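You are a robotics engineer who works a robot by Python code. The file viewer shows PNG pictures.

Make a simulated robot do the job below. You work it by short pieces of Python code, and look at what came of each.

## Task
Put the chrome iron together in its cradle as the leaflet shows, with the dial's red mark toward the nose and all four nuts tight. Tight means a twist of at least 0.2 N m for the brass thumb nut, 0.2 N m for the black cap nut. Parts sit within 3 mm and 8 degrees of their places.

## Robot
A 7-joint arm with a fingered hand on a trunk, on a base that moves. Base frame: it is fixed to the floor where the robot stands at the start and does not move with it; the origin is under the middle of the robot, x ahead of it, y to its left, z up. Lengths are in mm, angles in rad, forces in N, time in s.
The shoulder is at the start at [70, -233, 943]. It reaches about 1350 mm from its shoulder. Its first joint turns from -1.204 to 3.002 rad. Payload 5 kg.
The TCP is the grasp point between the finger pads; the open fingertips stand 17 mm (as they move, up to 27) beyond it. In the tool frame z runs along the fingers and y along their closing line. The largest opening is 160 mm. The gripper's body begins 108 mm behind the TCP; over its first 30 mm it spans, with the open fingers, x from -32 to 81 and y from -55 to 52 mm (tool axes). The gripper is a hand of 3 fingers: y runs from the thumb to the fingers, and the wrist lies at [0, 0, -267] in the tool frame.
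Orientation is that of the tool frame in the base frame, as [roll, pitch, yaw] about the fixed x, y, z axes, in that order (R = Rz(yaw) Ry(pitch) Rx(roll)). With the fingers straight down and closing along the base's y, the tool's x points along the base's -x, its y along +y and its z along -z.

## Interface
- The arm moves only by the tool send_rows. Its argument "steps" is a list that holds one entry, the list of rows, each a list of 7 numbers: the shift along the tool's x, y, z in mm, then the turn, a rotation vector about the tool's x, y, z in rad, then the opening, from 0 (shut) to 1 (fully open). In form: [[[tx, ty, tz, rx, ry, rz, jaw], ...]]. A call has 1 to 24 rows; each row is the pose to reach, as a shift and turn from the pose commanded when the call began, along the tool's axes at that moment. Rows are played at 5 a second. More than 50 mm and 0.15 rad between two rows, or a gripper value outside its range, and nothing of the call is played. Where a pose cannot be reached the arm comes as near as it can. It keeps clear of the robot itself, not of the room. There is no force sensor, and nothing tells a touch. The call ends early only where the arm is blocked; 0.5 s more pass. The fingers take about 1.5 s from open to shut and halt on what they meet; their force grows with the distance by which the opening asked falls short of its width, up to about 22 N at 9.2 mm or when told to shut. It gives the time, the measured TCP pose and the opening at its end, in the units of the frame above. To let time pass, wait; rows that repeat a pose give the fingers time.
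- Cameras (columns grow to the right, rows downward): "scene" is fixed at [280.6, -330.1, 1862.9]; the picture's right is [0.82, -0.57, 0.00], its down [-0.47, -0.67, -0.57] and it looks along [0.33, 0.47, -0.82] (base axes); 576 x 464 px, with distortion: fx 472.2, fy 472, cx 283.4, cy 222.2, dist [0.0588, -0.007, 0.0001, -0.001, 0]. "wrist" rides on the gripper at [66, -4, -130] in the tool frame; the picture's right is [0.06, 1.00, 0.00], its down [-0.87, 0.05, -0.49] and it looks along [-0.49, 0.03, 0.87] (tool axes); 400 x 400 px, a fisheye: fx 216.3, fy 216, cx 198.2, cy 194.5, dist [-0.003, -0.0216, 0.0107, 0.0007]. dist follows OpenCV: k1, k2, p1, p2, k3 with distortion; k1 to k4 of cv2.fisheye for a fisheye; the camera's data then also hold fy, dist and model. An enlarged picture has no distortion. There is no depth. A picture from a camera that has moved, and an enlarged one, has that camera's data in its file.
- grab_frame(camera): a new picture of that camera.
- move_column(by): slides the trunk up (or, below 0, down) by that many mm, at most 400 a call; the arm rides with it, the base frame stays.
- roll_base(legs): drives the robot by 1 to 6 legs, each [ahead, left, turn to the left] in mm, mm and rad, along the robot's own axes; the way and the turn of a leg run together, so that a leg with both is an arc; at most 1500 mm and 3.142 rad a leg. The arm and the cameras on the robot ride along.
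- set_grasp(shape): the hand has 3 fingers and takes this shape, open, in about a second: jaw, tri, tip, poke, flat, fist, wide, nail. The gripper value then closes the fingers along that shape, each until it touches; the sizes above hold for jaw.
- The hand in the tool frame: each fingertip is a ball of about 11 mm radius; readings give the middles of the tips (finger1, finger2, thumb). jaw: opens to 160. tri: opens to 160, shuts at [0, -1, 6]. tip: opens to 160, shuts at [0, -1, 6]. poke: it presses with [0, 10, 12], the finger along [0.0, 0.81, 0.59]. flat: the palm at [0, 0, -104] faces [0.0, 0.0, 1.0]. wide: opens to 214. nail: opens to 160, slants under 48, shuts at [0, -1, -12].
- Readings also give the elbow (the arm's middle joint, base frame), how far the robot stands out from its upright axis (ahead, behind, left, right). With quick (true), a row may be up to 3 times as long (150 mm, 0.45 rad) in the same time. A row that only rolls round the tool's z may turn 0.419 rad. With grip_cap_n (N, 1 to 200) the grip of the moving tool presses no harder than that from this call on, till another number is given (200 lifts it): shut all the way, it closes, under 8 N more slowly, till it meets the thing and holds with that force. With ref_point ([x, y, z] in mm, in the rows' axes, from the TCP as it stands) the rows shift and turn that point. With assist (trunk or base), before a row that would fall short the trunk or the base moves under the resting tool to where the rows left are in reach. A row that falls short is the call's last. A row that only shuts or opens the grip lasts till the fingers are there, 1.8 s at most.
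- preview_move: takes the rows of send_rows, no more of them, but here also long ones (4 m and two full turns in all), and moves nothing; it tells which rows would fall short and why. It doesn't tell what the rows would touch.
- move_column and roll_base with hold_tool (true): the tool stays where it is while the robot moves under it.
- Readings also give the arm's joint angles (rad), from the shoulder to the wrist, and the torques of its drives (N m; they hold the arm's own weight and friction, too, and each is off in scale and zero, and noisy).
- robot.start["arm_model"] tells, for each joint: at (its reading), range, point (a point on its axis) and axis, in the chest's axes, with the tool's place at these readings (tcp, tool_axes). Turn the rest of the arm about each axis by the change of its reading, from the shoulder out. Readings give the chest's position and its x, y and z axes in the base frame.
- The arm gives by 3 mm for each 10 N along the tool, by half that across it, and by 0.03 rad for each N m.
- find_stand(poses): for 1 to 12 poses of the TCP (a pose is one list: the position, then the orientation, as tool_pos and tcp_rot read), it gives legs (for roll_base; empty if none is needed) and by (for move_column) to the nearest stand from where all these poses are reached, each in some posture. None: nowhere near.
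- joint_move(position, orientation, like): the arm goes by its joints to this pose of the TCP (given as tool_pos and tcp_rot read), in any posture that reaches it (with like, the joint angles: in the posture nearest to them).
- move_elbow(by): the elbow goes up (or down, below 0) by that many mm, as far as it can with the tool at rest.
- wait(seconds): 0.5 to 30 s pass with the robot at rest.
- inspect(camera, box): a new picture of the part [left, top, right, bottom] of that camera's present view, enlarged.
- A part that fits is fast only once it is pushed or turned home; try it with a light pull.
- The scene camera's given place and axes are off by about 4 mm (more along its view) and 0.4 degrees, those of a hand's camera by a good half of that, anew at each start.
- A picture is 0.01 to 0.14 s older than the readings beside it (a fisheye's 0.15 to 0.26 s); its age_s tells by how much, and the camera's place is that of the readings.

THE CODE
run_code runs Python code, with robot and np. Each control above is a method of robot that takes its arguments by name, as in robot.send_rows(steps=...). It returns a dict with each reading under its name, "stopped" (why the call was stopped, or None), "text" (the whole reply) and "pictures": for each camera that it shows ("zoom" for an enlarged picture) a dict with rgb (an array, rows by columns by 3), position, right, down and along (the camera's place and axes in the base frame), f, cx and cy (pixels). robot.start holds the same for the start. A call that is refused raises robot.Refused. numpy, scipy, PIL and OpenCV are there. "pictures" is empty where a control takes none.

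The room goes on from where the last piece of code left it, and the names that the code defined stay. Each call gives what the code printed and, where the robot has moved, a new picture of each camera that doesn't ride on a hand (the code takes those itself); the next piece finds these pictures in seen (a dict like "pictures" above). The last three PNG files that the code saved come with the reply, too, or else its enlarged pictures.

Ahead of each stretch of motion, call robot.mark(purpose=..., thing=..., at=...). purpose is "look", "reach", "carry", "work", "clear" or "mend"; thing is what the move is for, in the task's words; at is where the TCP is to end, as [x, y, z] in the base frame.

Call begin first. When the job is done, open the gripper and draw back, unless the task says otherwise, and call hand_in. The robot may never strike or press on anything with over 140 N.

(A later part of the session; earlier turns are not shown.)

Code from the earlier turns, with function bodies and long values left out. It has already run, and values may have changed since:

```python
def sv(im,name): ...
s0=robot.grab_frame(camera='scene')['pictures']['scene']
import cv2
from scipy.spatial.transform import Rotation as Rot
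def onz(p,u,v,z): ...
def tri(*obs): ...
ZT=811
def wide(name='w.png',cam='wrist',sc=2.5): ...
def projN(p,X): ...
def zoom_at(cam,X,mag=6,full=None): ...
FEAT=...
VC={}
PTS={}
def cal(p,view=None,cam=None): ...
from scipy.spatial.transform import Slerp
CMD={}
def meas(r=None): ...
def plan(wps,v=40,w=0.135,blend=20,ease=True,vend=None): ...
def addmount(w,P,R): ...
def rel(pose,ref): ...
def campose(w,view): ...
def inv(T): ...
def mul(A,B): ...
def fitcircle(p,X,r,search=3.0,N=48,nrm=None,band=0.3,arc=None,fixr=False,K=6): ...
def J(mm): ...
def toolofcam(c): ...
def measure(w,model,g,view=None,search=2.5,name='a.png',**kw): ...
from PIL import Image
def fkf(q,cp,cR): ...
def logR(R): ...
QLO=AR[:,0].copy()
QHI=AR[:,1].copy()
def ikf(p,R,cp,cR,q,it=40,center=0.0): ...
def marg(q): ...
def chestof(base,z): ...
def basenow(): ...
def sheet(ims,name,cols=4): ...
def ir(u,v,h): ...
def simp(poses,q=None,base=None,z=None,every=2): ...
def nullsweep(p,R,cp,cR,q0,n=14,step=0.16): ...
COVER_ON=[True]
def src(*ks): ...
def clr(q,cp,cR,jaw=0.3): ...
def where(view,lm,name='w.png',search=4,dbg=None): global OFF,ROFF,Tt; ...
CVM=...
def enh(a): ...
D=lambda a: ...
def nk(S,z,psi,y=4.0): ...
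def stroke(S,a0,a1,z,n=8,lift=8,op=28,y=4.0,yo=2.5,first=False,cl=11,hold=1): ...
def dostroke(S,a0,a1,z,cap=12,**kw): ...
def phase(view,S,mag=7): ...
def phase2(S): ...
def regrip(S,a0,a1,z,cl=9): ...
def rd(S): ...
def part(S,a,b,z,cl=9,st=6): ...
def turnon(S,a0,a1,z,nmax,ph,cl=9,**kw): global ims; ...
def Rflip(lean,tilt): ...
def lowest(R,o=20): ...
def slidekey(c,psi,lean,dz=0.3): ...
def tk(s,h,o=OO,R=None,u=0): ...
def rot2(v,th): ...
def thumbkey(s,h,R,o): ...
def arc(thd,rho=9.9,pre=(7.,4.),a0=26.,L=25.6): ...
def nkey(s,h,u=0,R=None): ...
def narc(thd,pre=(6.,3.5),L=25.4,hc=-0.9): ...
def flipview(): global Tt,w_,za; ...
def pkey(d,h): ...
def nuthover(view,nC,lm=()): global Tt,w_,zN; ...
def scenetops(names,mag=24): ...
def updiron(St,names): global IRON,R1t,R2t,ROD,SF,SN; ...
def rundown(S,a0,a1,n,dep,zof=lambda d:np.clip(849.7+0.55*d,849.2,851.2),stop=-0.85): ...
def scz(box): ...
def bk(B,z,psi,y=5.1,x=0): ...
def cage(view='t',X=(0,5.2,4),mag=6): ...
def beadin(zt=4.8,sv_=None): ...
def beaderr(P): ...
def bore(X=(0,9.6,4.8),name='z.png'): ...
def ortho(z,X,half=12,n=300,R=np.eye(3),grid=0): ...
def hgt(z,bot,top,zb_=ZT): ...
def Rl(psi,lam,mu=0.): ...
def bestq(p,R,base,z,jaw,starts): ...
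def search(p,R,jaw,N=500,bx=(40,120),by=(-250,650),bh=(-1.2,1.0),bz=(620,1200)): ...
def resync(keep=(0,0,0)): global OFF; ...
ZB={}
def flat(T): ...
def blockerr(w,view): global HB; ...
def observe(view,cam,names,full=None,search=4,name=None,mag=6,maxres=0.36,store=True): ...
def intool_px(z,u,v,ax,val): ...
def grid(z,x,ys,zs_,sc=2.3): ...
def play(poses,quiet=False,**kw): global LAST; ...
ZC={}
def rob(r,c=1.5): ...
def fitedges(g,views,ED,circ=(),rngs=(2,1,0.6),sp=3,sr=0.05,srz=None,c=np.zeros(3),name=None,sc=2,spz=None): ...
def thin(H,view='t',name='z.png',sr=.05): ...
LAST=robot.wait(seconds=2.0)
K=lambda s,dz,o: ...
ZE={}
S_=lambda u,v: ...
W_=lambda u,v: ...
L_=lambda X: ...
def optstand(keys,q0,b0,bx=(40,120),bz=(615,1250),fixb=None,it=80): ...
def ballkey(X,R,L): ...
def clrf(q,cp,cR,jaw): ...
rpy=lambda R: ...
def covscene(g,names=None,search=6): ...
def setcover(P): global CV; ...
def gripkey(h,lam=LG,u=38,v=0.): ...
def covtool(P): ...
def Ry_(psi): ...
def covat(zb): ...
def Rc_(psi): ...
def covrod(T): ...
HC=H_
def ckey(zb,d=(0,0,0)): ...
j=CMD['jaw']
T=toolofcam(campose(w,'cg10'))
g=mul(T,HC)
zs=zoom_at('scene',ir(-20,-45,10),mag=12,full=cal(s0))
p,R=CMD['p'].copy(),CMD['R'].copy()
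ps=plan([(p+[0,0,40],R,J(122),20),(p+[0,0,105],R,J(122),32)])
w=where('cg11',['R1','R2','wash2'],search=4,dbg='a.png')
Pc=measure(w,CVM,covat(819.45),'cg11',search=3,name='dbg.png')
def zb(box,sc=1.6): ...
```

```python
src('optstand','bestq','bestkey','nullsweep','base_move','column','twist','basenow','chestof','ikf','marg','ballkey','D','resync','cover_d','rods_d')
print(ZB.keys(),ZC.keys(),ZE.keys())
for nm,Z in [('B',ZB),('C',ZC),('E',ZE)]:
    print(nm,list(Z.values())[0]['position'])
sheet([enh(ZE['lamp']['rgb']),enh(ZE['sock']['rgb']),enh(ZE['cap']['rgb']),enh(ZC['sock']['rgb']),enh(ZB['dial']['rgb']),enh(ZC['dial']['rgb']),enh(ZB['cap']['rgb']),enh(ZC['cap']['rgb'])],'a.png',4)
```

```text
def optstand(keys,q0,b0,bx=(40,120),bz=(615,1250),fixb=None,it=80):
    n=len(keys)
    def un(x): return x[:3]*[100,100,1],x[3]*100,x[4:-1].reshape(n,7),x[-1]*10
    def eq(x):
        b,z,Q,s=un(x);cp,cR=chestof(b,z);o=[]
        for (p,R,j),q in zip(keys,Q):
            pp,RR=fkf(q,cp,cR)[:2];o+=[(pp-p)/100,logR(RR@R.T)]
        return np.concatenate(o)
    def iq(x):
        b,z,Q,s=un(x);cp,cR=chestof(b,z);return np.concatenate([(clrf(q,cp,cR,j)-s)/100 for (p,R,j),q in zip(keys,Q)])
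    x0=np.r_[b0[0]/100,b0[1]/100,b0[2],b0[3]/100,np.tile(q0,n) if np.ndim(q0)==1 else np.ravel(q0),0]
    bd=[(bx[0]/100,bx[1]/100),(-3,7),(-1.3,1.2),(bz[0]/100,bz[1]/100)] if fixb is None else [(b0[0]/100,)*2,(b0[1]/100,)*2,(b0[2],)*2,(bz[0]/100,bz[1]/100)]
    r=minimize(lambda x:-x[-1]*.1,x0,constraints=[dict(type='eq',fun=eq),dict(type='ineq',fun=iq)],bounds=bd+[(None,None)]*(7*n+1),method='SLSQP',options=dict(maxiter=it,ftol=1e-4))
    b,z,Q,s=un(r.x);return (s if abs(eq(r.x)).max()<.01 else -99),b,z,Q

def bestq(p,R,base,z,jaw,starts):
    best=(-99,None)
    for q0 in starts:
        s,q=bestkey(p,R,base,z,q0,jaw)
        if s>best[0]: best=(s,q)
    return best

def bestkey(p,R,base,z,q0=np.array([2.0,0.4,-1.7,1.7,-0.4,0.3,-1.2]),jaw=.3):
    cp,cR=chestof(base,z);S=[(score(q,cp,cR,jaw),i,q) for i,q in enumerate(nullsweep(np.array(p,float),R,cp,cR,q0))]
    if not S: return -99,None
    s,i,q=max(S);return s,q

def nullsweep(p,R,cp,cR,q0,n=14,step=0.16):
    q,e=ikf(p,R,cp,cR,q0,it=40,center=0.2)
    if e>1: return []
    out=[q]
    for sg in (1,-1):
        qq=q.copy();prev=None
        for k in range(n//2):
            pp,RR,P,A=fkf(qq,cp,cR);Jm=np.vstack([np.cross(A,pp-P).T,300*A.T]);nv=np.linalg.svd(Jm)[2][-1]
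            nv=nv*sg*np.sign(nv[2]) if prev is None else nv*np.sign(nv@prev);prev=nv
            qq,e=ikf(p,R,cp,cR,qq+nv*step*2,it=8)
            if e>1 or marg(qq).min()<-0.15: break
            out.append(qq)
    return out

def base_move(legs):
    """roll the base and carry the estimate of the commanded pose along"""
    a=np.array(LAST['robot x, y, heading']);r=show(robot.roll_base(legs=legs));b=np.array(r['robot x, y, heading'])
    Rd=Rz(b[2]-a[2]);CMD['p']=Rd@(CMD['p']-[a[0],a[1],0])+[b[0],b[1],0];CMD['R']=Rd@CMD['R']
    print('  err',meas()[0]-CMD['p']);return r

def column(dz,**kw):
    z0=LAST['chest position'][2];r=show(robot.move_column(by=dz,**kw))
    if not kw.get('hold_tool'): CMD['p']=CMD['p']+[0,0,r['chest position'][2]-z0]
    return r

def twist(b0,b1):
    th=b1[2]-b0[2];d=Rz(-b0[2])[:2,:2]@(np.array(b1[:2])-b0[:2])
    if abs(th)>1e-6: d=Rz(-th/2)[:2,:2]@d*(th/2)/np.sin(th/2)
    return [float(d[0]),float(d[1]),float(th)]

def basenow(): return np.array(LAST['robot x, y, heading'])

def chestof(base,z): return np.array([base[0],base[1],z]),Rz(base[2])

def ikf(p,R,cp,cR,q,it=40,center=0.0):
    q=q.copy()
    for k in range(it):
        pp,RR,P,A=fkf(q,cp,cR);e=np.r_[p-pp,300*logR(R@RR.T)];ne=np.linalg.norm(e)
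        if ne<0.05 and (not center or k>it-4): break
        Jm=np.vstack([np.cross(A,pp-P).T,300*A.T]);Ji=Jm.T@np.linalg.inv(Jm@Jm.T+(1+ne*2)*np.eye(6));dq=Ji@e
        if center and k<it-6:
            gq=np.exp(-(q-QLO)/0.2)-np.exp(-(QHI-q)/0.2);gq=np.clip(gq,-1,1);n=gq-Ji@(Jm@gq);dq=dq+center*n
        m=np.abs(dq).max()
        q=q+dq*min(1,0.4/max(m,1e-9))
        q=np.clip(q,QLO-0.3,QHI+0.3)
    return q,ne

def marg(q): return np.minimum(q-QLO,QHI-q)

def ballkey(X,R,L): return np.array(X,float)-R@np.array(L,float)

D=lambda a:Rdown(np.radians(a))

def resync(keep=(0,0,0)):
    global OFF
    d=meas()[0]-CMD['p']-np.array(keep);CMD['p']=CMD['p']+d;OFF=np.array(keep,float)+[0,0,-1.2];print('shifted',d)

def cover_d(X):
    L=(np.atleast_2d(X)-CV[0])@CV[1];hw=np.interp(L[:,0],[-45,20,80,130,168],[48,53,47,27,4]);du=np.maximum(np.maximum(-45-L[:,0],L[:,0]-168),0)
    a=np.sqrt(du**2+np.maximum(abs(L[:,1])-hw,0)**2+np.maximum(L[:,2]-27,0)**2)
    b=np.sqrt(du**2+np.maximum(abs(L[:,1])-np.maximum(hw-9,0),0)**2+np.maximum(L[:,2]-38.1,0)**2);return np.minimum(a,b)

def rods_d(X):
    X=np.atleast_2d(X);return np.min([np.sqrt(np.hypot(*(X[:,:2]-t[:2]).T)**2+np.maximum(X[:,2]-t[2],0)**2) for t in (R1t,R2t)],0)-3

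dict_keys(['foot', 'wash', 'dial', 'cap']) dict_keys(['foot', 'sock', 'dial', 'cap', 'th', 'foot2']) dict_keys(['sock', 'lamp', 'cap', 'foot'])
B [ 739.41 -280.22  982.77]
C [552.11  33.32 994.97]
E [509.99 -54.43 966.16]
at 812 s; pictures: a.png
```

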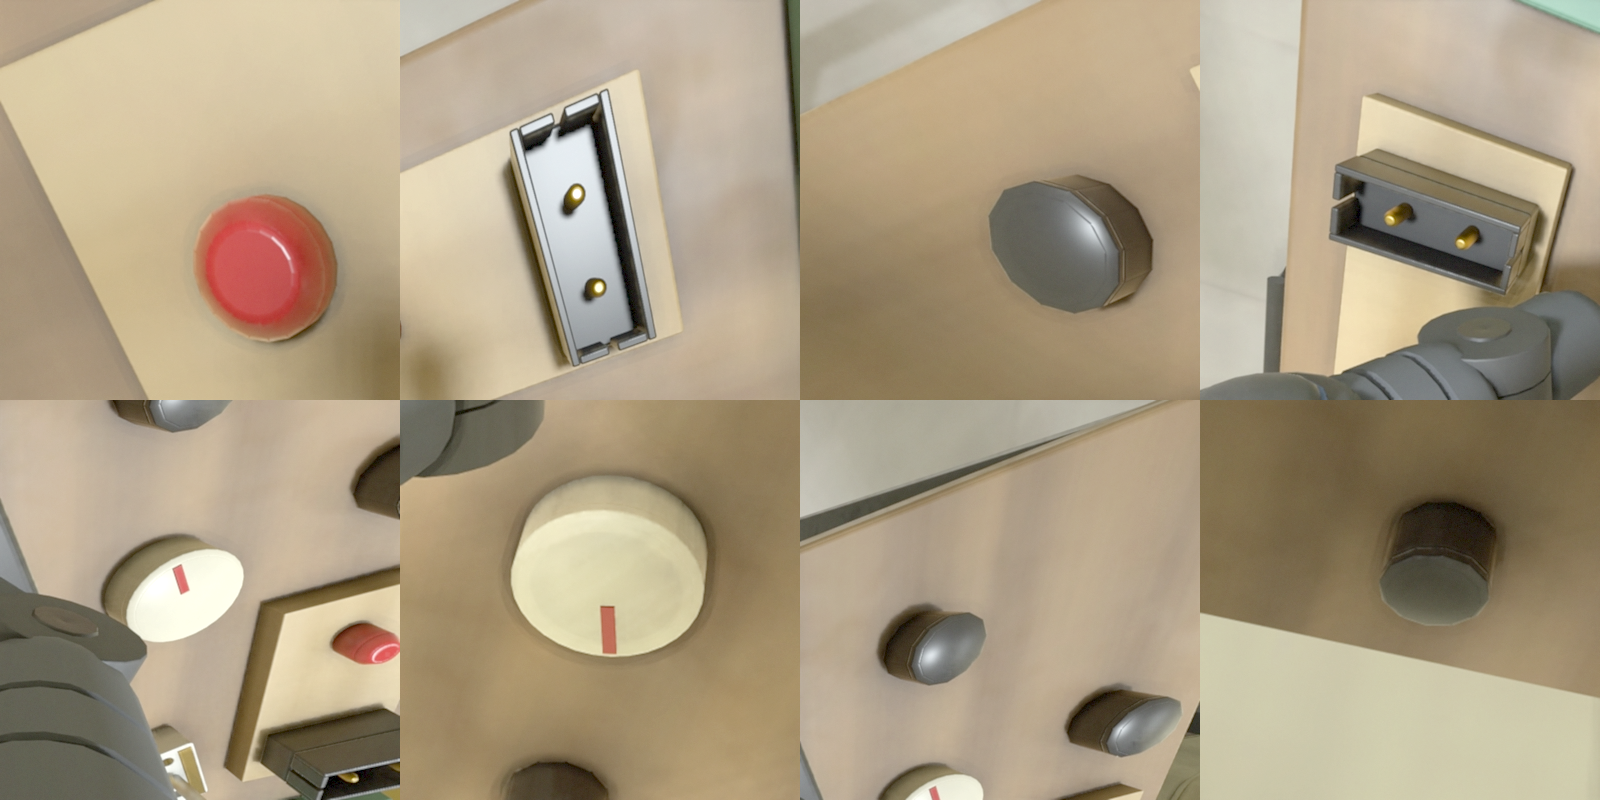

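```python
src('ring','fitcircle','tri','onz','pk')
def prof(z,C,prof,half,size=480):
    """overlay rings (r,h) round the upright axis at C"""
    c=np.array(C,float)+[0,0,np.mean([h for r,h in prof])]
    uv=projN(z,c);mmpp=np.linalg.norm(projN(z,c+z['right']*1.)-uv)**-1;hp=half/mmpp
    s=size/(2*hp);M=np.array([[s,0,size/2-s*uv[0]],[0,s,size/2-s*uv[1]]])
    im=cv2.warpAffine(enh(z['rgb']),M,(size,size),flags=cv2.INTER_CUBIC).copy()
    for k,(r,h) in enumerate(prof):
        for a in np.arange(0,360,9):
            u=M@np.r_[projN(z,np.array(C,float)+[r*np.cos(np.radians(a)),r*np.sin(np.radians(a)),h]),1];cv2.circle(im,(int(round(u[0])),int(round(u[1]))),1,[(255,0,0),(0,255,255),(0,0,255),(0,255,0)][k%4],-1)
    return im
zd=cal(zoom_at('scene',[582.7,-135.6,806],mag=16));zl=cal(zoom_at('scene',[506,-95,816],mag=24));zc1=cal(zoom_at('scene',[503,-160,812],mag=20));zc2=cal(zoom_at('scene',[590,-220,812],mag=20))
for z in [zd,ZC['dial'],ZB['dial']]:
    f=fitcircle(z,np.array([582.7,-135.6,ZT+13]),20,search=3);print(f['r'],f['res'],onz(z,*f['uv'],ZT+13))
DP=[(20,0),(20,13)]
ims=[prof(z,[582.7,-135.6,ZT],DP,30) for z in [zd,ZC['dial'],ZB['dial']]]
LP=[(7.5,0),(7.5,9),(5,15)]
ims+=[prof(z,[506,-95,809.6],LP,16) for z in [zl,ZE['lamp'],ZB['dial']]]
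sheet(ims,'a.png',3)
```

```text
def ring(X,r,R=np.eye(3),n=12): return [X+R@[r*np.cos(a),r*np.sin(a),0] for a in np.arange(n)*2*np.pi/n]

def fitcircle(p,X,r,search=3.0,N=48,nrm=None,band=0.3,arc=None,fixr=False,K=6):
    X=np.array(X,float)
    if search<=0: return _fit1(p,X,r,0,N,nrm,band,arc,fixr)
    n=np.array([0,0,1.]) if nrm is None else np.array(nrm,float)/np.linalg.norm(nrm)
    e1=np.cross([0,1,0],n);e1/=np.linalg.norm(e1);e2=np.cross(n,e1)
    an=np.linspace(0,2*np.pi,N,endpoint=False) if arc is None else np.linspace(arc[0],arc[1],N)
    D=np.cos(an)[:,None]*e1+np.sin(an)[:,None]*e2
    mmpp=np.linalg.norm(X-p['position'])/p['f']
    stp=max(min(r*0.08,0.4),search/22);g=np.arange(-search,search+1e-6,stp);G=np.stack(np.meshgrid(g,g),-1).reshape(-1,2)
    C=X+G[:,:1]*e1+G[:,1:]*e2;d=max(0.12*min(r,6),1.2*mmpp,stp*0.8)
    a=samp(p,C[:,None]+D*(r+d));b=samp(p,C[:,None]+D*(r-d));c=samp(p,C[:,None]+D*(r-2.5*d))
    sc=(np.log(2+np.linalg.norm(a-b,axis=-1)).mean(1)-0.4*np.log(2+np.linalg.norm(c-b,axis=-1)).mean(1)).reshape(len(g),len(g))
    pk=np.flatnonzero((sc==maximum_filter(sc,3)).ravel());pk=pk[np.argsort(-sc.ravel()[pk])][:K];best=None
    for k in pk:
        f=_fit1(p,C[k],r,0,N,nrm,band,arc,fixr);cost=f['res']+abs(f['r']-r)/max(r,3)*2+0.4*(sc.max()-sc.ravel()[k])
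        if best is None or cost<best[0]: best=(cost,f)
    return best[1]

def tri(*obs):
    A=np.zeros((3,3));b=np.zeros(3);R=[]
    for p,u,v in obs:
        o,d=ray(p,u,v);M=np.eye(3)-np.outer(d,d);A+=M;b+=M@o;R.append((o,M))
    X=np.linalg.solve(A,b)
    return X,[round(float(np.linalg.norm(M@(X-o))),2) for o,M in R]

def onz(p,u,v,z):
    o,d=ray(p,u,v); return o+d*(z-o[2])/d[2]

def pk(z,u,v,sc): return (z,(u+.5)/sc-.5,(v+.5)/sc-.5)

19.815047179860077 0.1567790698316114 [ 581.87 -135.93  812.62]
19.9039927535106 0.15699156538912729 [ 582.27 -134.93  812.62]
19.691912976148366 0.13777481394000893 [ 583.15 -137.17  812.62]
at 812 s; pictures: a.png
```

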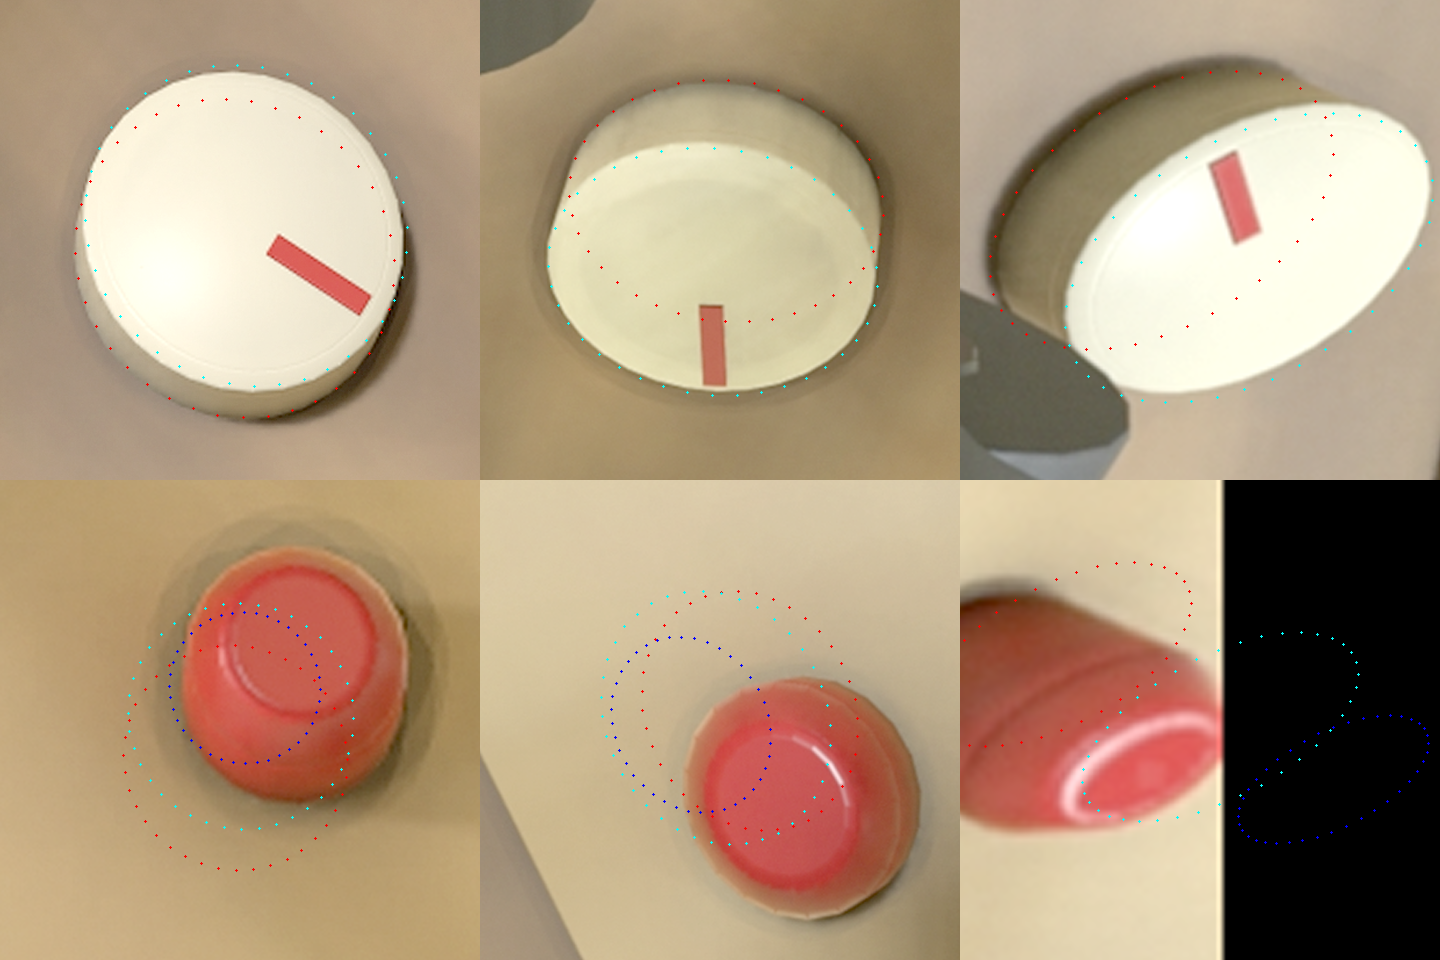

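```python
f1=fitcircle(zl,np.array([511.5,-93.5,824.]),5,search=3);f2=fitcircle(ZE['lamp'],np.array([511.5,-93.5,824.]),5,search=3)
print(f1['r'],f2['r'],tri((zl,*f1['uv']),(ZE['lamp'],*f2['uv'])))
LT,_=tri((zl,*f1['uv']),(ZE['lamp'],*f2['uv']))
LP=[(7.5,0),(7.5,8),(5,LT[2]-809.6)]
ims=[prof(z,[LT[0],LT[1],809.6],LP,14) for z in [zl,ZE['lamp'],ZB['dial']]]
CP=[(14,0),(14,20),(12,24)]
ims+=[prof(z,[503,-160,ZT],CP,25) for z in [zc1,ZE['cap'],ZB['cap']]]
ims+=[prof(z,[590,-220,ZT],CP,25) for z in [zc2,ZC['cap'],ZB['cap']]]
sheet(ims,'a.png',3)
```

```text
5.489241690332219 5.203858544408555 (array([511.91, -93.2 , 822.04]), [0.02, 0.02])
at 812 s; pictures: a.png
```

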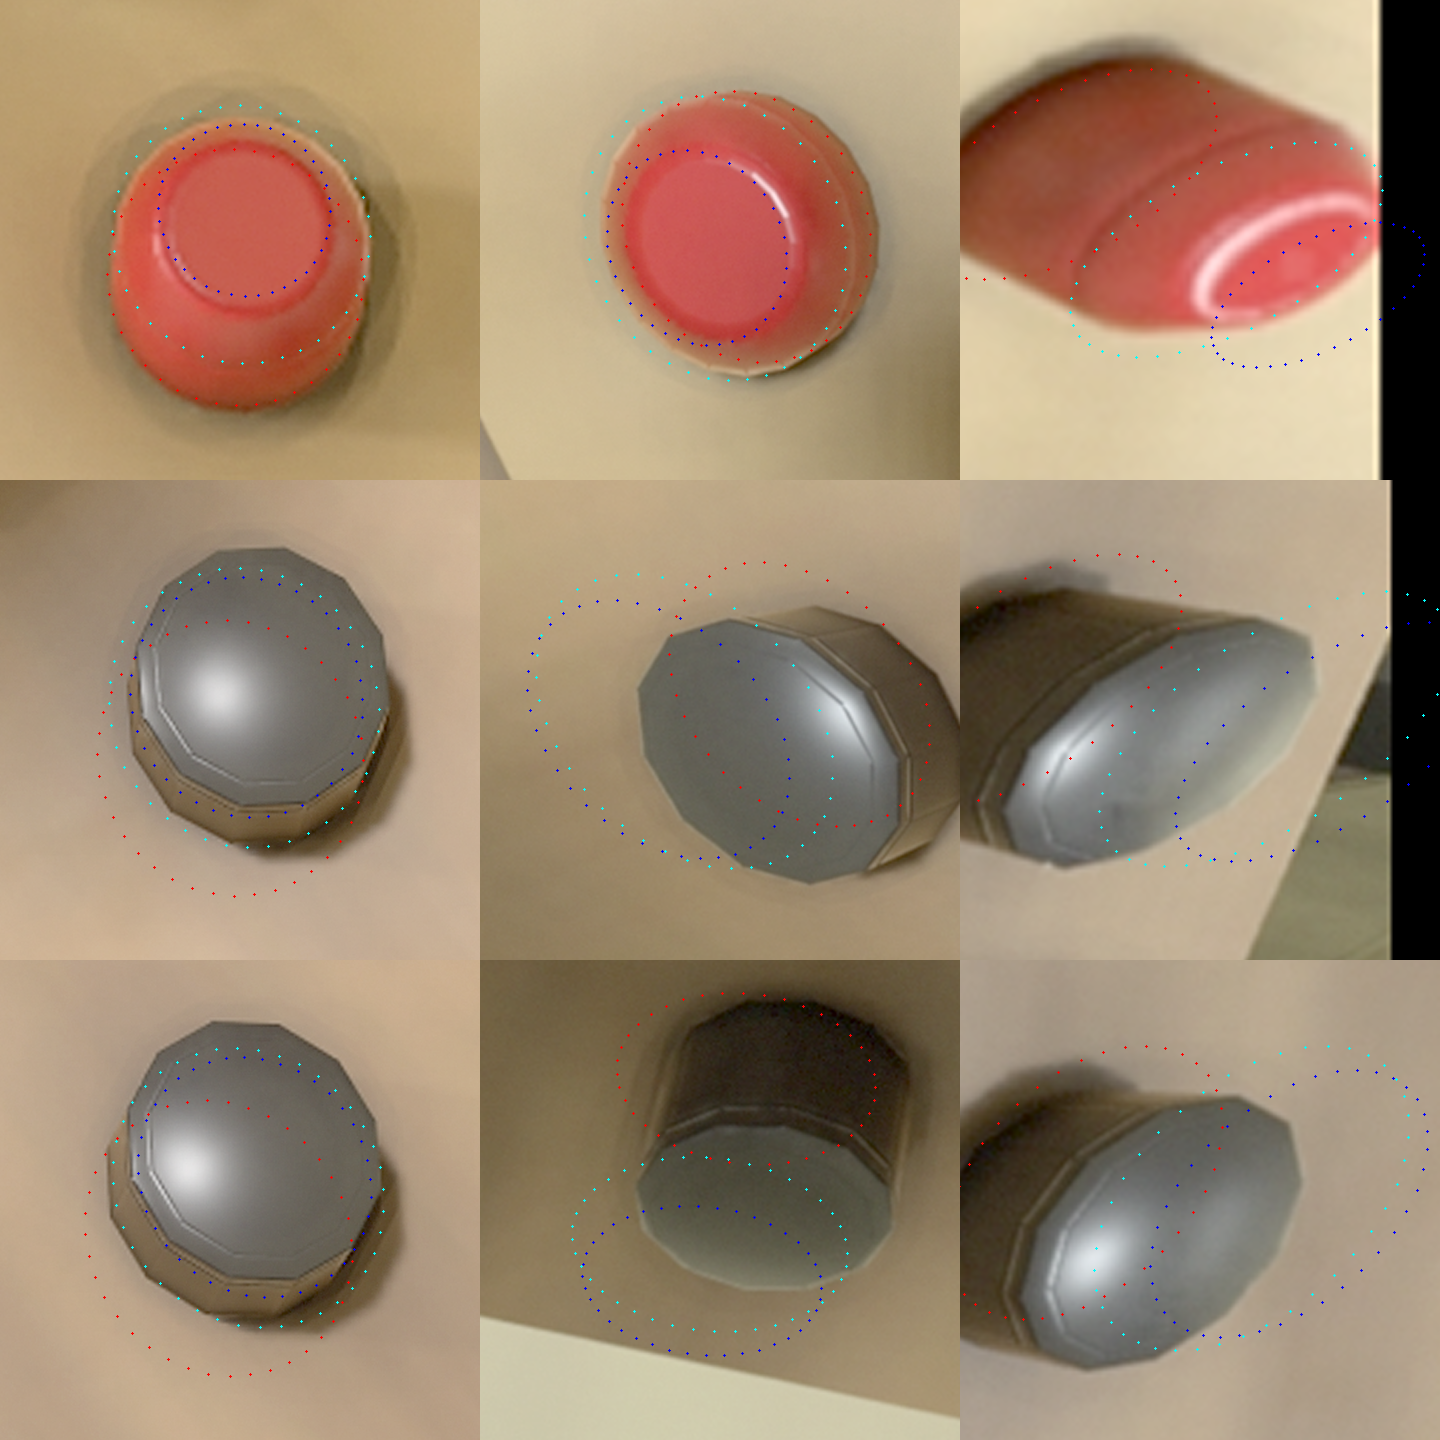

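```python
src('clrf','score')
CV=covat(819.45);setcover_z=819.45
for n,(L,r) in CVM.items(): PTS[n]=CV[0]+CV[1]@np.array(L,float);FEAT[n]=(PTS[n].copy(),r)
print(QLO,QHI)
KEYS=dict(sock=([509,-37.5,826],90),sockP=(ir(-27,0,54),92),lamp=([512,-93,810],90),dial=([582,-136,800],110),dialP=(ir(70,0,38),92),hand=([665,-171,845],108),handH=(ir(53,0,160),92),w1=([496,318,807],90),cap1=([506,-159,815],90),cap2=([593,-220,815],90),r1=(ir(0,0,110),90),r2=(ir(106,0,110),90))
import time
COVER_ON[0]=False
starts=[np.array([2.0,0.4,-1.7,1.7,-0.4,0.3,-1.2]),np.array([1.2,0.3,-1.2,1.7,0.3,0.9,-1.2])]
for base,z in [((80,100,-0.25),900),((80,100,-0.25),1150),((80,200,-0.5),900),((80,200,-0.5),1150),((80,250,-0.6),1000),((80,150,-0.1),1050)]:
    t0=time.time();o={}
    for n,(p,psi) in KEYS.items():
        s,q=bestq(np.array(p,float),D(psi),base,z,0.3,starts[:1]);o[n]=(int(s),None if q is None else round(q[6],1))
    print(base,z,o,round(time.time()-t0))
```

```text
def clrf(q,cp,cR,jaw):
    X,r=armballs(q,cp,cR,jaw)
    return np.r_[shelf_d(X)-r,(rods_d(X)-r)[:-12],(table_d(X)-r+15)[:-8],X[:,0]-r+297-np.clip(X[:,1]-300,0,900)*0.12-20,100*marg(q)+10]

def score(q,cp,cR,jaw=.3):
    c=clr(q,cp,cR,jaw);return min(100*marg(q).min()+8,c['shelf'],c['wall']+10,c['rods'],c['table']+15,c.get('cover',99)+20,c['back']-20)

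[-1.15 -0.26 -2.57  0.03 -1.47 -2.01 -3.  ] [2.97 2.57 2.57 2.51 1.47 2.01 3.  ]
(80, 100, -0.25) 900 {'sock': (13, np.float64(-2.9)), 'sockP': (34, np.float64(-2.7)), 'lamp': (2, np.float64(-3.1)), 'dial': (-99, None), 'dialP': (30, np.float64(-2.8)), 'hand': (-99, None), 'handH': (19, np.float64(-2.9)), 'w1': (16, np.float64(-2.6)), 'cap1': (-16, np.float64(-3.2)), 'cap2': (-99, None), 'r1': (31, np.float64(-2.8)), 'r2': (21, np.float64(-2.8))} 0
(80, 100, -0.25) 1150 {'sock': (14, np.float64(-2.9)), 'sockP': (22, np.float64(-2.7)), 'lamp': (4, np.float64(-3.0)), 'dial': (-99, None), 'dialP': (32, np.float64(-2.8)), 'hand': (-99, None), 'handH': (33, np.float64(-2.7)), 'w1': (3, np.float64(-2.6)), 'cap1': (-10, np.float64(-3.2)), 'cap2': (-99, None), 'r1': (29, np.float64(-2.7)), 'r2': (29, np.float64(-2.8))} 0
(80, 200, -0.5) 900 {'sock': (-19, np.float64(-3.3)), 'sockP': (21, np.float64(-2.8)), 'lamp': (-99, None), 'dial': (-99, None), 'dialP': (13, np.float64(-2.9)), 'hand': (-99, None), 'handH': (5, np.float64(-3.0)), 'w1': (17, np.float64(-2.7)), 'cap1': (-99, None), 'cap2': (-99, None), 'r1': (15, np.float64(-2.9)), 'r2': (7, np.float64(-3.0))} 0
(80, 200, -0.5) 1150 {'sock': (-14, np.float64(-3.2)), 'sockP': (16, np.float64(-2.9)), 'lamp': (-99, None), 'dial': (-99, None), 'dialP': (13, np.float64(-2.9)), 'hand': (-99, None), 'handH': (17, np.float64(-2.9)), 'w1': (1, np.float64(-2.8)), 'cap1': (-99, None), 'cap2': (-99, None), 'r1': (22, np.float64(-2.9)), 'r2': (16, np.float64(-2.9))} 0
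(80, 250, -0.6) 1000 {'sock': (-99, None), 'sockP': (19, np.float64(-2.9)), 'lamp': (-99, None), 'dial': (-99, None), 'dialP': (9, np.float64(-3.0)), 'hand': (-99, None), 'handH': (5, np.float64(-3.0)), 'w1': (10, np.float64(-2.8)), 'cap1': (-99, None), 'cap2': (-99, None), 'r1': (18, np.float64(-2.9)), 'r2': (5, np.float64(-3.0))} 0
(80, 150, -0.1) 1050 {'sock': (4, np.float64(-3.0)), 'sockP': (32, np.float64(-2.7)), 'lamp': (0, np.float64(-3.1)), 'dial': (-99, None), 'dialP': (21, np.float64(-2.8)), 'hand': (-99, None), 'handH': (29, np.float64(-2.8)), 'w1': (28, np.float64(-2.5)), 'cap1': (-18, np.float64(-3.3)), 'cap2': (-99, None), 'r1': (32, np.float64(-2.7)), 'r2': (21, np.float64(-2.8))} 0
at 812 s; pictures: none, as the robot has not moved
```

```python
st=[np.array([2.0,0.4,-1.7,1.7,-0.4,0.3,0.3])]
res=[]
for bx in [60,110]:
  for by in [0,80,160,240,320]:
    for th in [0.1,-0.2,-0.5,-0.8]:
      for z in [750,950,1150]:
        o={}
        for n,(p,psi) in KEYS.items():
            s,q=bestq(np.array(p,float),D(psi-180),(bx,by,th),z,0.3,st);o[n]=int(s)
        res.append((min(o.values()),(bx,by,th),z,o))
res.sort(key=lambda a:-a[0])
for r in res[:14]: print(r)
```

```text
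(22, (110, 320, -0.5), 1150, {'sock': 22, 'sockP': 26, 'lamp': 26, 'dial': 43, 'dialP': 23, 'hand': 22, 'handH': 25, 'w1': 22, 'cap1': 31, 'cap2': 39, 'r1': 25, 'r2': 23})
(21, (60, 320, -0.5), 1150, {'sock': 32, 'sockP': 36, 'lamp': 37, 'dial': 44, 'dialP': 34, 'hand': 21, 'handH': 36, 'w1': 23, 'cap1': 41, 'cap2': 41, 'r1': 36, 'r2': 34})
(20, (110, 240, -0.5), 950, {'sock': 23, 'sockP': 39, 'lamp': 24, 'dial': 41, 'dialP': 33, 'hand': 20, 'handH': 45, 'w1': 20, 'cap1': 27, 'cap2': 39, 'r1': 43, 'r2': 37})
(19, (60, 240, -0.5), 950, {'sock': 33, 'sockP': 36, 'lamp': 34, 'dial': 46, 'dialP': 43, 'hand': 19, 'handH': 47, 'w1': 19, 'cap1': 37, 'cap2': 40, 'r1': 43, 'r2': 48})
(18, (60, 80, -0.2), 750, {'sock': 35, 'sockP': 35, 'lamp': 34, 'dial': 34, 'dialP': 37, 'hand': 23, 'handH': 18, 'w1': 23, 'cap1': 28, 'cap2': 26, 'r1': 27, 'r2': 25})
(18, (60, 160, -0.5), 750, {'sock': 38, 'sockP': 30, 'lamp': 39, 'dial': 42, 'dialP': 37, 'hand': 19, 'handH': 18, 'w1': 19, 'cap1': 35, 'cap2': 36, 'r1': 26, 'r2': 27})
(18, (60, 240, -0.2), 950, {'sock': 18, 'sockP': 36, 'lamp': 19, 'dial': 31, 'dialP': 29, 'hand': 19, 'handH': 42, 'w1': 37, 'cap1': 22, 'cap2': 22, 'r1': 39, 'r2': 33})
(18, (110, 80, -0.2), 750, {'sock': 34, 'sockP': 35, 'lamp': 30, 'dial': 32, 'dialP': 37, 'hand': 24, 'handH': 18, 'w1': 25, 'cap1': 26, 'cap2': 24, 'r1': 27, 'r2': 25})
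(18, (110, 160, -0.5), 750, {'sock': 37, 'sockP': 34, 'lamp': 37, 'dial': 39, 'dialP': 37, 'hand': 20, 'handH': 18, 'w1': 23, 'cap1': 33, 'cap2': 34, 'r1': 27, 'r2': 26})
(18, (110, 240, -0.8), 750, {'sock': 40, 'sockP': 30, 'lamp': 41, 'dial': 44, 'dialP': 37, 'hand': 19, 'handH': 18, 'w1': 22, 'cap1': 39, 'cap2': 42, 'r1': 26, 'r2': 27})
(17, (60, 160, -0.2), 950, {'sock': 18, 'sockP': 45, 'lamp': 17, 'dial': 32, 'dialP': 34, 'hand': 23, 'handH': 45, 'w1': 28, 'cap1': 17, 'cap2': 30, 'r1': 47, 'r2': 38})
(16, (60, 160, -0.2), 750, {'sock': 30, 'sockP': 35, 'lamp': 27, 'dial': 27, 'dialP': 35, 'hand': 16, 'handH': 16, 'w1': 36, 'cap1': 19, 'cap2': 19, 'r1': 26, 'r2': 23})
(16, (60, 240, -0.8), 750, {'sock': 41, 'sockP': 23, 'lamp': 42, 'dial': 45, 'dialP': 33, 'hand': 19, 'handH': 18, 'w1': 16, 'cap1': 42, 'cap2': 43, 'r1': 25, 'r2': 27})
(16, (60, 320, -0.2), 1150, {'sock': 16, 'sockP': 22, 'lamp': 21, 'dial': 31, 'dialP': 18, 'hand': 22, 'handH': 20, 'w1': 25, 'cap1': 24, 'cap2': 26, 'r1': 21, 'r2': 18})
at 812 s; pictures: none, as the robot has not moved
```

```python
res=[]
W2=np.array([765.1,-132.9,800.])
for bx in [60,120]:
  for by in [-300,-200,-100,0,120,240]:
    for th in [0.5,0.2,-0.1,-0.5]:
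      for z in [622,750,950,1200]:
        s,q=bestq(W2,D(-90),(bx,by,th),z,0.2,st+[np.array([0.6,0.8,-0.8,1.5,0.3,0.5,0.])])
        if q is not None: res.append((round(s,1),(bx,by,th),z,q.round(2),clr(q,*chestof((bx,by,th),z),0.2)))
res.sort(key=lambda a:-a[0])
for r in res[:12]: print(r)
print([ (r[0],r[1],r[2]) for r in res if r[1][1]>=120][:6])
```

```text
(np.float64(14.9), (120, -300, -0.1), 622, array([ 2.88, -0.19, -2.44,  1.47, -0.11,  1.35,  0.52]), {'shelf': 20, 'wall': 39, 'rods': 255, 'table': 38, 'back': 438})
(np.float64(12.4), (120, -300, -0.1), 750, array([ 2.83, -0.22, -2.44,  1.64, -0.1 ,  1.12,  0.54]), {'shelf': 17, 'wall': 39, 'rods': 255, 'table': 38, 'back': 447})
(np.float64(11.5), (120, -200, -0.1), 622, array([ 2.93, -0.1 , -2.53,  1.6 , -0.15,  1.31,  0.37]), {'shelf': 12, 'wall': 39, 'rods': 255, 'table': 38, 'back': 429})
(np.float64(10.8), (60, -300, -0.1), 622, array([ 2.79, -0.23, -2.47,  1.33, -0.25,  1.39,  0.36]), {'shelf': 15, 'wall': 39, 'rods': 255, 'table': 38, 'back': 393})
(np.float64(9.9), (120, -100, -0.5), 622, array([ 2.92, -0.24, -2.43,  1.47,  0.17,  1.35,  0.4 ]), {'shelf': 16, 'wall': 39, 'rods': 255, 'table': 38, 'back': 347})
(np.float64(8.9), (60, -300, -0.1), 750, array([ 2.74, -0.25, -2.49,  1.51, -0.12,  1.16,  0.47]), {'shelf': 14, 'wall': 39, 'rods': 255, 'table': 38, 'back': 400})
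(8, (120, -300, 0.2), 622, array([ 2.91, -0.01, -2.56,  1.63, -0.45,  1.29,  0.33]), {'shelf': 8, 'wall': 39, 'rods': 255, 'table': 38, 'back': 499})
(7, (120, -300, 0.2), 750, array([ 2.82,  0.02, -2.54,  1.8 , -0.4 ,  1.05,  0.42]), {'shelf': 7, 'wall': 40, 'rods': 255, 'table': 38, 'back': 514})
(7, (120, -200, -0.1), 750, array([ 2.87, -0.13, -2.55,  1.77, -0.1 ,  1.08,  0.42]), {'shelf': 7, 'wall': 39, 'rods': 255, 'table': 38, 'back': 439})
(np.float64(6.4), (60, -200, -0.1), 622, array([ 2.85, -0.15, -2.58,  1.47, -0.16,  1.35,  0.32]), {'shelf': 10, 'wall': 39, 'rods': 255, 'table': 38, 'back': 383})
(6, (60, 0, -0.5), 622, array([ 2.83, -0.24, -2.58,  1.37,  0.15,  1.38,  0.25]), {'shelf': 6, 'wall': 39, 'rods': 253, 'table': 38, 'back': 300})
(np.float64(5.0), (60, -100, -0.5), 622, array([ 2.82, -0.29, -2.42,  1.31, -0.02,  1.4 ,  0.25]), {'shelf': 7, 'wall': 39, 'rods': 255, 'table': 38, 'back': 304})
[(-8, (60, 120, -0.5), 622), (-11, (120, 120, -0.5), 622), (-12, (60, 240, -0.5), 1200), (-13, (60, 240, 0.5), 1200), (-13, (120, 240, -0.5), 1200), (-14, (60, 120, -0.5), 1200)]
at 812 s; pictures: none, as the robot has not moved
```

```python
COVER_ON[0]=True
q0=np.array(LAST['joint angles']);b0=basenow();p0,R0=CMD['p'].copy(),CMD['R'].copy()
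B1=np.array([70,240,-0.5]);Z1=960
def simhold(q,p,R,ba,za,bb,zb,n=8,j=0.7):
    for t in np.linspace(0,1,n+1)[1:]:
        b=np.array(ba)*(1-t)+np.array(bb)*t;z=za*(1-t)+zb*t;cp,cR=chestof(b,z);q,e=ikf(p,R,cp,cR,q,it=25)
        if round(t*n)%2==0: print(round(t,2),q,round(e,1),clr(q,cp,cR,j),int(100*marg(q).min()),fkf(q,cp,cR)[2][3].round())
    return q
print('column then base');q=simhold(q0,p0,R0,b0,622,b0,Z1);q=simhold(q,p0,R0,b0,Z1,B1,Z1)
ps=plan([([512,20,965],D(0),J(100),45),([509,-30,900],D(-90),J(66),35)],w=0.14)
qA=simp(ps,q,B1,Z1,every=4);print(len(ps))
print('base then column');q=simhold(q0,p0,R0,b0,622,B1,622);q=simhold(q,p0,R0,B1,622,B1,Z1)
```

```text
column then base
0.25 [ 2.71  0.27 -2.25  1.66  0.56  1.44 -2.7 ] 0.0 {'shelf': 95, 'wall': 254, 'rods': 83, 'table': 176, 'back': 200, 'cover': 123} 25 [  27.  -13. 1196.]
0.5 [ 2.76  0.2  -2.41  1.78  0.59  1.29 -2.83] 0.0 {'shelf': 95, 'wall': 254, 'rods': 83, 'table': 176, 'back': 204, 'cover': 123} 15 [  41.   22. 1297.]
0.75 [ 2.77  0.12 -2.53  1.89  0.58  1.15 -2.98] 0.0 {'shelf': 95, 'wall': 254, 'rods': 83, 'table': 176, 'back': 215, 'cover': 123} 2 [  74.   49. 1387.]
1.0 [ 2.74  0.04 -2.61  1.97  0.56  1.01 -3.11] 0.0 {'shelf': 95, 'wall': 254, 'rods': 83, 'table': 176, 'back': 229, 'cover': 123} -10 [ 119.   64. 1466.]
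0.25 [ 2.79  0.06 -2.61  2.04  0.54  0.94 -3.05] 0.0 {'shelf': 95, 'wall': 254, 'rods': 83, 'table': 176, 'back': 238, 'cover': 123} -5 [ 122.   20. 1476.]
0.5 [ 2.82  0.08 -2.6   2.11  0.51  0.86 -2.99] 0.0 {'shelf': 95, 'wall': 254, 'rods': 83, 'table': 176, 'back': 249, 'cover': 123} -3 [ 129.  -26. 1484.]
0.75 [ 2.86  0.09 -2.59  2.16  0.49  0.79 -2.91] 0.0 {'shelf': 95, 'wall': 254, 'rods': 83, 'table': 176, 'back': 262, 'cover': 123} -2 [ 140.  -70. 1490.]
1.0 [ 2.88  0.1  -2.57  2.19  0.47  0.73 -2.83] 0.0 {'shelf': 95, 'wall': 254, 'rods': 83, 'table': 176, 'back': 276, 'cover': 123} 0 [ 154. -113. 1495.]
0 [528. 154. 953.] [ 2.9   0.1  -2.58  2.2   0.45  0.72 -2.78] {'shelf': 99, 'wall': 255, 'rods': 79, 'table': 176, 'back': 274, 'cover': 123, 'm': -1} [ 146. -110. 1497.]
4 [522. 109. 957.] [ 3.02  0.09 -2.6   2.24  0.3   0.7  -2.35] {'shelf': 108, 'wall': 272, 'rods': 80, 'table': 180, 'back': 257, 'cover': 127, 'm': -4} [  92.  -74. 1513.]
8 [517.  64. 961.] [ 3.09  0.04 -2.61  2.24  0.16  0.77 -1.92] {'shelf': 90, 'wall': 292, 'rods': 96, 'table': 190, 'back': 250, 'cover': 139, 'm': -12} [  69.  -27. 1520.]
12 [512.  21. 964.] [ 3.11 -0.03 -2.62  2.19  0.02  0.9  -1.52] {'shelf': 77, 'wall': 277, 'rods': 80, 'table': 202, 'back': 254, 'cover': 144, 'm': -14} [  79.    9. 1520.]
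16 [511.   3. 942.] [ 3.06  0.   -2.61  2.21 -0.06  0.86 -1.04] {'shelf': 95, 'wall': 288, 'rods': 63, 'table': 180, 'back': 258, 'cover': 122, 'm': -9} [  94.  -18. 1518.]
20 [510. -15. 920.] [ 3.01  0.04 -2.6   2.24 -0.14  0.81 -0.54] {'shelf': 122, 'wall': 286, 'rods': 82, 'table': 158, 'back': 262, 'cover': 107, 'm': -4} [ 109.  -48. 1514.]
24 [509. -30. 900.] [ 2.97  0.06 -2.6   2.25 -0.2   0.77 -0.11] {'shelf': 120, 'wall': 283, 'rods': 117, 'table': 138, 'back': 267, 'cover': 106, 'm': -3} [ 122.  -73. 1509.]
worst {'shelf': 77, 'wall': 255, 'rods': 63, 'table': 138, 'back': 250, 'cover': 104, 'm': -14}
25
base then column
0.25 [ 2.7   0.33 -2.09  1.59  0.46  1.52 -2.55] 0.0 {'shelf': 95, 'wall': 254, 'rods': 83, 'table': 176, 'back': 212, 'cover': 123} 26 [  39.  -92. 1105.]
0.5 [ 2.76  0.36 -2.11  1.65  0.43  1.45 -2.51] 0.0 {'shelf': 95, 'wall': 254, 'rods': 83, 'table': 176, 'back': 225, 'cover': 123} 20 [  49. -140. 1115.]
0.75 [ 2.81  0.37 -2.13  1.69  0.39  1.38 -2.47] 0.0 {'shelf': 95, 'wall': 254, 'rods': 83, 'table': 176, 'back': 240, 'cover': 123} 15 [  65. -187. 1123.]
1.0 [ 2.85  0.37 -2.14  1.72  0.35  1.33 -2.42] 0.0 {'shelf': 95, 'wall': 254, 'rods': 83, 'table': 176, 'back': 256, 'cover': 123} 11 [  85. -232. 1130.]
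0.25 [ 2.89  0.35 -2.26  1.87  0.35  1.18 -2.53] 0.0 {'shelf': 95, 'wall': 254, 'rods': 83, 'table': 176, 'back': 253, 'cover': 123} 7 [  77. -217. 1222.]
0.5 [ 2.9   0.31 -2.34  2.    0.33  1.04 -2.65] 0.0 {'shelf': 95, 'wall': 254, 'rods': 83, 'table': 176, 'back': 256, 'cover': 123} 7 [  86. -200. 1313.]
0.75 [ 2.87  0.26 -2.41  2.11  0.32  0.89 -2.76] 0.0 {'shelf': 95, 'wall': 254, 'rods': 83, 'table': 176, 'back': 264, 'cover': 123} 9 [ 113. -183. 1399.]
1.0 [ 2.82  0.19 -2.46  2.19  0.3   0.74 -2.87] 0.0 {'shelf': 95, 'wall': 254, 'rods': 83, 'table': 176, 'back': 277, 'cover': 123} 10 [ 157. -169. 1478.]
at 812 s; pictures: none, as the robot has not moved
```

```python
def seqq(q,keys,cp,cR,p,R,out=None):
    for n,(pk_,Rk) in keys:
        m=int(max(np.linalg.norm(pk_-p)/70,np.linalg.norm(logR(Rk@R.T))/0.5,1))+1;sl=Slerp([0,1],Rot.from_matrix([R,Rk]))
        for t in np.linspace(0,1,m+1)[1:]: q,e=ikf(p*(1-t)+pk_*t,sl(t).as_matrix(),cp,cR,q,it=10)
        p,R=pk_,Rk
        if out is not None: c=clr(q,cp,cR,0.2);out[n]=(int(100*marg(q).min()) if e<1 else -99,c['shelf'],c['back'],q)
    return q
SEQ=[('mid',(np.array([512,20,965.]),D(0)))]+[(n,(np.array(KEYS[n][0],float),D(KEYS[n][1]-180))) for n in ['sock','sockP','lamp','dialP','dial','hand','handH','w1','r1','cap1','r2','cap2']]
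def holdq(q,p,R,path,n=5):
    for (ba,za),(bb,zb) in zip(path[:-1],path[1:]):
        for t in np.linspace(0,1,n+1)[1:]:
            q,e=ikf(p,R,*chestof(np.array(ba)*(1-t)+np.array(bb)*t,za*(1-t)+zb*t),q,it=10)
    return q
res=[];t0=time.time()
for bx in [60,100]:
  for by in [100,180,260,340]:
    for th in [0.1,-0.1,-0.3,-0.5]:
      for z in [700,800,900,1000]:
        b=(bx,by,th);q=holdq(q0,p0,R0,[(b0,622),(b,622),(b,z)]);o={};seqq(q,SEQ,*chestof(b,z),p0,R0,o)
        res.append((min(min(v[0]+5,v[1]) for v in o.values()),b,z,o,int(100*marg(q).min())))
res.sort(key=lambda a:-a[0]);print(time.time()-t0)
for r in res[:10]: print(r[:3],r[4],{k:v[:2] for k,v in r[3].items()})
```

```text
18.13152766227722
(-2, (60, 100, -0.5), 900) 15 {'mid': (-5, 76), 'sock': (19, 121), 'sockP': (6, 87), 'lamp': (20, 124), 'dialP': (17, 88), 'dial': (14, 69), 'hand': (8, 26), 'handH': (10, 80), 'w1': (-7, 121), 'r1': (14, 96), 'cap1': (20, 139), 'r2': (14, 97), 'cap2': (9, 105)}
(-4, (60, 180, -0.5), 900) 13 {'mid': (-9, 76), 'sock': (14, 121), 'sockP': (14, 87), 'lamp': (12, 124), 'dialP': (15, 88), 'dial': (0, 69), 'hand': (-4, 26), 'handH': (6, 80), 'w1': (2, 121), 'r1': (12, 96), 'cap1': (6, 139), 'r2': (10, 97), 'cap2': (-4, 105)}
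(-5, (60, 100, -0.5), 800) 12 {'mid': (-10, 76), 'sock': (15, 121), 'sockP': (13, 87), 'lamp': (15, 124), 'dialP': (16, 88), 'dial': (16, 69), 'hand': (15, 26), 'handH': (6, 80), 'w1': (0, 121), 'r1': (13, 96), 'cap1': (17, 139), 'r2': (12, 97), 'cap2': (21, 105)}
(-5, (100, 100, -0.5), 900) 12 {'mid': (-10, 76), 'sock': (12, 121), 'sockP': (9, 87), 'lamp': (13, 124), 'dialP': (12, 88), 'dial': (13, 69), 'hand': (7, 26), 'handH': (5, 80), 'w1': (-5, 121), 'r1': (10, 96), 'cap1': (14, 139), 'r2': (8, 97), 'cap2': (7, 105)}
(-6, (60, 100, -0.3), 900) 10 {'mid': (-11, 76), 'sock': (10, 121), 'sockP': (14, 87), 'lamp': (10, 124), 'dialP': (13, 88), 'dial': (-2, 69), 'hand': (-8, 26), 'handH': (5, 80), 'w1': (1, 121), 'r1': (12, 96), 'cap1': (5, 139), 'r2': (8, 97), 'cap2': (-8, 105)}
(-9, (60, 180, -0.5), 800) 10 {'mid': (-14, 76), 'sock': (9, 121), 'sockP': (12, 87), 'lamp': (9, 124), 'dialP': (12, 88), 'dial': (8, 69), 'hand': (2, 26), 'handH': (3, 80), 'w1': (11, 121), 'r1': (11, 96), 'cap1': (11, 139), 'r2': (8, 97), 'cap2': (6, 105)}
(-9, (100, 100, -0.5), 800) 9 {'mid': (-14, 76), 'sock': (10, 121), 'sockP': (10, 87), 'lamp': (9, 124), 'dialP': (11, 88), 'dial': (11, 69), 'hand': (15, 26), 'handH': (3, 80), 'w1': (2, 121), 'r1': (10, 96), 'cap1': (11, 139), 'r2': (8, 97), 'cap2': (16, 105)}
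(-9, (100, 180, -0.5), 900) 9 {'mid': (-14, 76), 'sock': (8, 121), 'sockP': (8, 87), 'lamp': (9, 124), 'dialP': (8, 88), 'dial': (-1, 69), 'hand': (-6, 26), 'handH': (0, 80), 'w1': (4, 121), 'r1': (6, 96), 'cap1': (3, 139), 'r2': (4, 97), 'cap2': (-7, 105)}
(-10, (60, 180, -0.5), 1000) 17 {'mid': (-1, 76), 'sock': (13, 121), 'sockP': (5, 87), 'lamp': (2, 124), 'dialP': (13, 88), 'dial': (-8, 69), 'hand': (-12, 26), 'handH': (9, 80), 'w1': (-10, 121), 'r1': (13, 96), 'cap1': (-6, 139), 'r2': (13, 97), 'cap2': (-15, 105)}
(-11, (60, 100, -0.3), 800) 5 {'mid': (-16, 76), 'sock': (6, 121), 'sockP': (12, 87), 'lamp': (4, 124), 'dialP': (11, 88), 'dial': (7, 69), 'hand': (0, 26), 'handH': (2, 80), 'w1': (10, 121), 'r1': (11, 96), 'cap1': (5, 139), 'r2': (7, 97), 'cap2': (4, 105)}
at 812 s; pictures: none, as the robot has not moved
```

```python
res=[];t0=time.time()
for b in [(70,240,-0.5),(70,160,-0.3),(70,160,-0.5),(70,240,-0.3),(70,100,-0.25),(70,320,-0.5),(70,320,-0.7)]:
  for z in [800,900,1000,1100]:
    cp,cR=chestof(b,z);q=holdq(q0,p0,R0,[(b0,622),(b,622),(b,z)]);e0=fkf(q,cp,cR)[2][3]
    for qq in nullsweep(p0,R0,cp,cR,q,n=10,step=0.12):
        o={};seqq(qq,SEQ,cp,cR,p0,R0,o);e=fkf(qq,cp,cR)[2][3]
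        res.append((min(min(v[0]+5,v[1]+5,v[2]-30) for v in o.values()),b,z,o,int(100*marg(qq).min()),e0.round(),e.round()))
res.sort(key=lambda a:-a[0]);print(time.time()-t0)
for r in res[:10]: print(r[:3],r[4:],{k:v[:3] for k,v in r[3].items()})
```

```text
28.151623964309692
(20, (70, 240, -0.5), 900) (3, array([ 124., -177., 1423.]), array([ 178., -327., 1328.])) {'mid': (16, 76, 267), 'sock': (26, 121, 288), 'sockP': (31, 87, 323), 'lamp': (27, 124, 283), 'dialP': (36, 88, 313), 'dial': (30, 69, 293), 'hand': (25, 17, 305), 'handH': (30, 80, 298), 'w1': (15, 121, 347), 'r1': (37, 96, 314), 'cap1': (30, 139, 273), 'r2': (36, 97, 300), 'cap2': (28, 91, 287)}
(20, (70, 240, -0.5), 900) (0, array([ 124., -177., 1423.]), array([ 202., -355., 1295.])) {'mid': (25, 76, 276), 'sock': (27, 121, 295), 'sockP': (31, 87, 332), 'lamp': (28, 124, 288), 'dialP': (37, 88, 321), 'dial': (37, 69, 297), 'hand': (33, 16, 307), 'handH': (30, 80, 307), 'w1': (15, 121, 355), 'r1': (35, 96, 323), 'cap1': (24, 139, 277), 'r2': (31, 97, 308), 'cap2': (24, 89, 290)}
(20, (70, 160, -0.3), 900) (19, array([ 171., -258., 1425.]), array([ 268., -401., 1318.])) {'mid': (15, 76, 325), 'sock': (16, 121, 347), 'sockP': (32, 87, 379), 'lamp': (15, 124, 340), 'dialP': (33, 88, 370), 'dial': (30, 69, 345), 'hand': (26, 23, 352), 'handH': (29, 80, 355), 'w1': (15, 121, 400), 'r1': (37, 96, 371), 'cap1': (16, 139, 329), 'r2': (35, 97, 357), 'cap2': (29, 101, 336)}
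(20, (70, 160, -0.3), 900) (16, array([ 171., -258., 1425.]), array([ 300., -424., 1283.])) {'mid': (26, 76, 337), 'sock': (17, 121, 356), 'sockP': (33, 87, 389), 'lamp': (15, 124, 348), 'dialP': (33, 88, 381), 'dial': (30, 69, 351), 'hand': (27, 22, 357), 'handH': (30, 80, 366), 'w1': (15, 121, 409), 'r1': (35, 96, 381), 'cap1': (16, 139, 335), 'r2': (31, 97, 368), 'cap2': (18, 99, 341)}
(19, (70, 240, -0.3), 900) (3, array([ 135., -205., 1421.]), array([ 246., -393., 1265.])) {'mid': (22, 76, 324), 'sock': (17, 121, 338), 'sockP': (35, 87, 378), 'lamp': (17, 124, 330), 'dialP': (27, 88, 366), 'dial': (28, 69, 337), 'hand': (24, 17, 347), 'handH': (28, 80, 353), 'w1': (29, 121, 402), 'r1': (35, 96, 369), 'cap1': (14, 139, 319), 'r2': (29, 97, 353), 'cap2': (14, 90, 329)}
(17, (70, 240, -0.5), 900) (-5, array([ 124., -177., 1423.]), array([ 228., -378., 1259.])) {'mid': (27, 76, 286), 'sock': (24, 121, 301), 'sockP': (31, 87, 341), 'lamp': (22, 124, 293), 'dialP': (30, 88, 330), 'dial': (24, 69, 300), 'hand': (19, 15, 311), 'handH': (17, 80, 317), 'w1': (14, 121, 363), 'r1': (23, 96, 332), 'cap1': (12, 139, 282), 'r2': (19, 97, 317), 'cap2': (12, 87, 293)}
(16, (70, 240, -0.3), 900) (6, array([ 135., -205., 1421.]), array([ 219., -370., 1299.])) {'mid': (11, 76, 313), 'sock': (16, 121, 331), 'sockP': (35, 87, 368), 'lamp': (17, 124, 324), 'dialP': (27, 88, 357), 'dial': (20, 69, 333), 'hand': (16, 18, 343), 'handH': (26, 80, 343), 'w1': (28, 121, 393), 'r1': (34, 96, 359), 'cap1': (20, 139, 314), 'r2': (31, 97, 344), 'cap2': (18, 92, 325)}
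(15, (70, 240, -0.3), 1000) (-4, array([ 199., -187., 1516.]), array([ 309., -418., 1293.])) {'mid': (21, 76, 347), 'sock': (10, 121, 358), 'sockP': (28, 87, 403), 'lamp': (11, 124, 348), 'dialP': (20, 88, 391), 'dial': (26, 69, 352), 'hand': (22, 20, 359), 'handH': (29, 80, 375), 'w1': (22, 121, 423), 'r1': (30, 96, 391), 'cap1': (14, 139, 332), 'r2': (24, 97, 374), 'cap2': (16, 90, 339)}
(15, (70, 320, -0.5), 900) (-8, array([ 100., -111., 1423.]), array([ 128., -267., 1328.])) {'mid': (10, 76, 256), 'sock': (29, 121, 275), 'sockP': (36, 87, 309), 'lamp': (26, 124, 271), 'dialP': (33, 88, 298), 'dial': (16, 69, 285), 'hand': (13, 12, 300), 'handH': (26, 80, 284), 'w1': (27, 121, 335), 'r1': (34, 96, 300), 'cap1': (24, 139, 262), 'r2': (32, 97, 286), 'cap2': (15, 83, 281)}
(15, (70, 320, -0.7), 900) (-9, array([  93.,  -86., 1419.]), array([ 103., -217., 1349.])) {'mid': (14, 76, 218), 'sock': (39, 121, 237), 'sockP': (28, 87, 267), 'lamp': (38, 124, 234), 'dialP': (38, 88, 258), 'dial': (27, 69, 249), 'hand': (22, 10, 265), 'handH': (30, 80, 244), 'w1': (14, 121, 291), 'r1': (34, 96, 259), 'cap1': (35, 139, 226), 'r2': (37, 97, 246), 'cap2': (26, 81, 247)}
at 812 s; pictures: none, as the robot has not moved
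```

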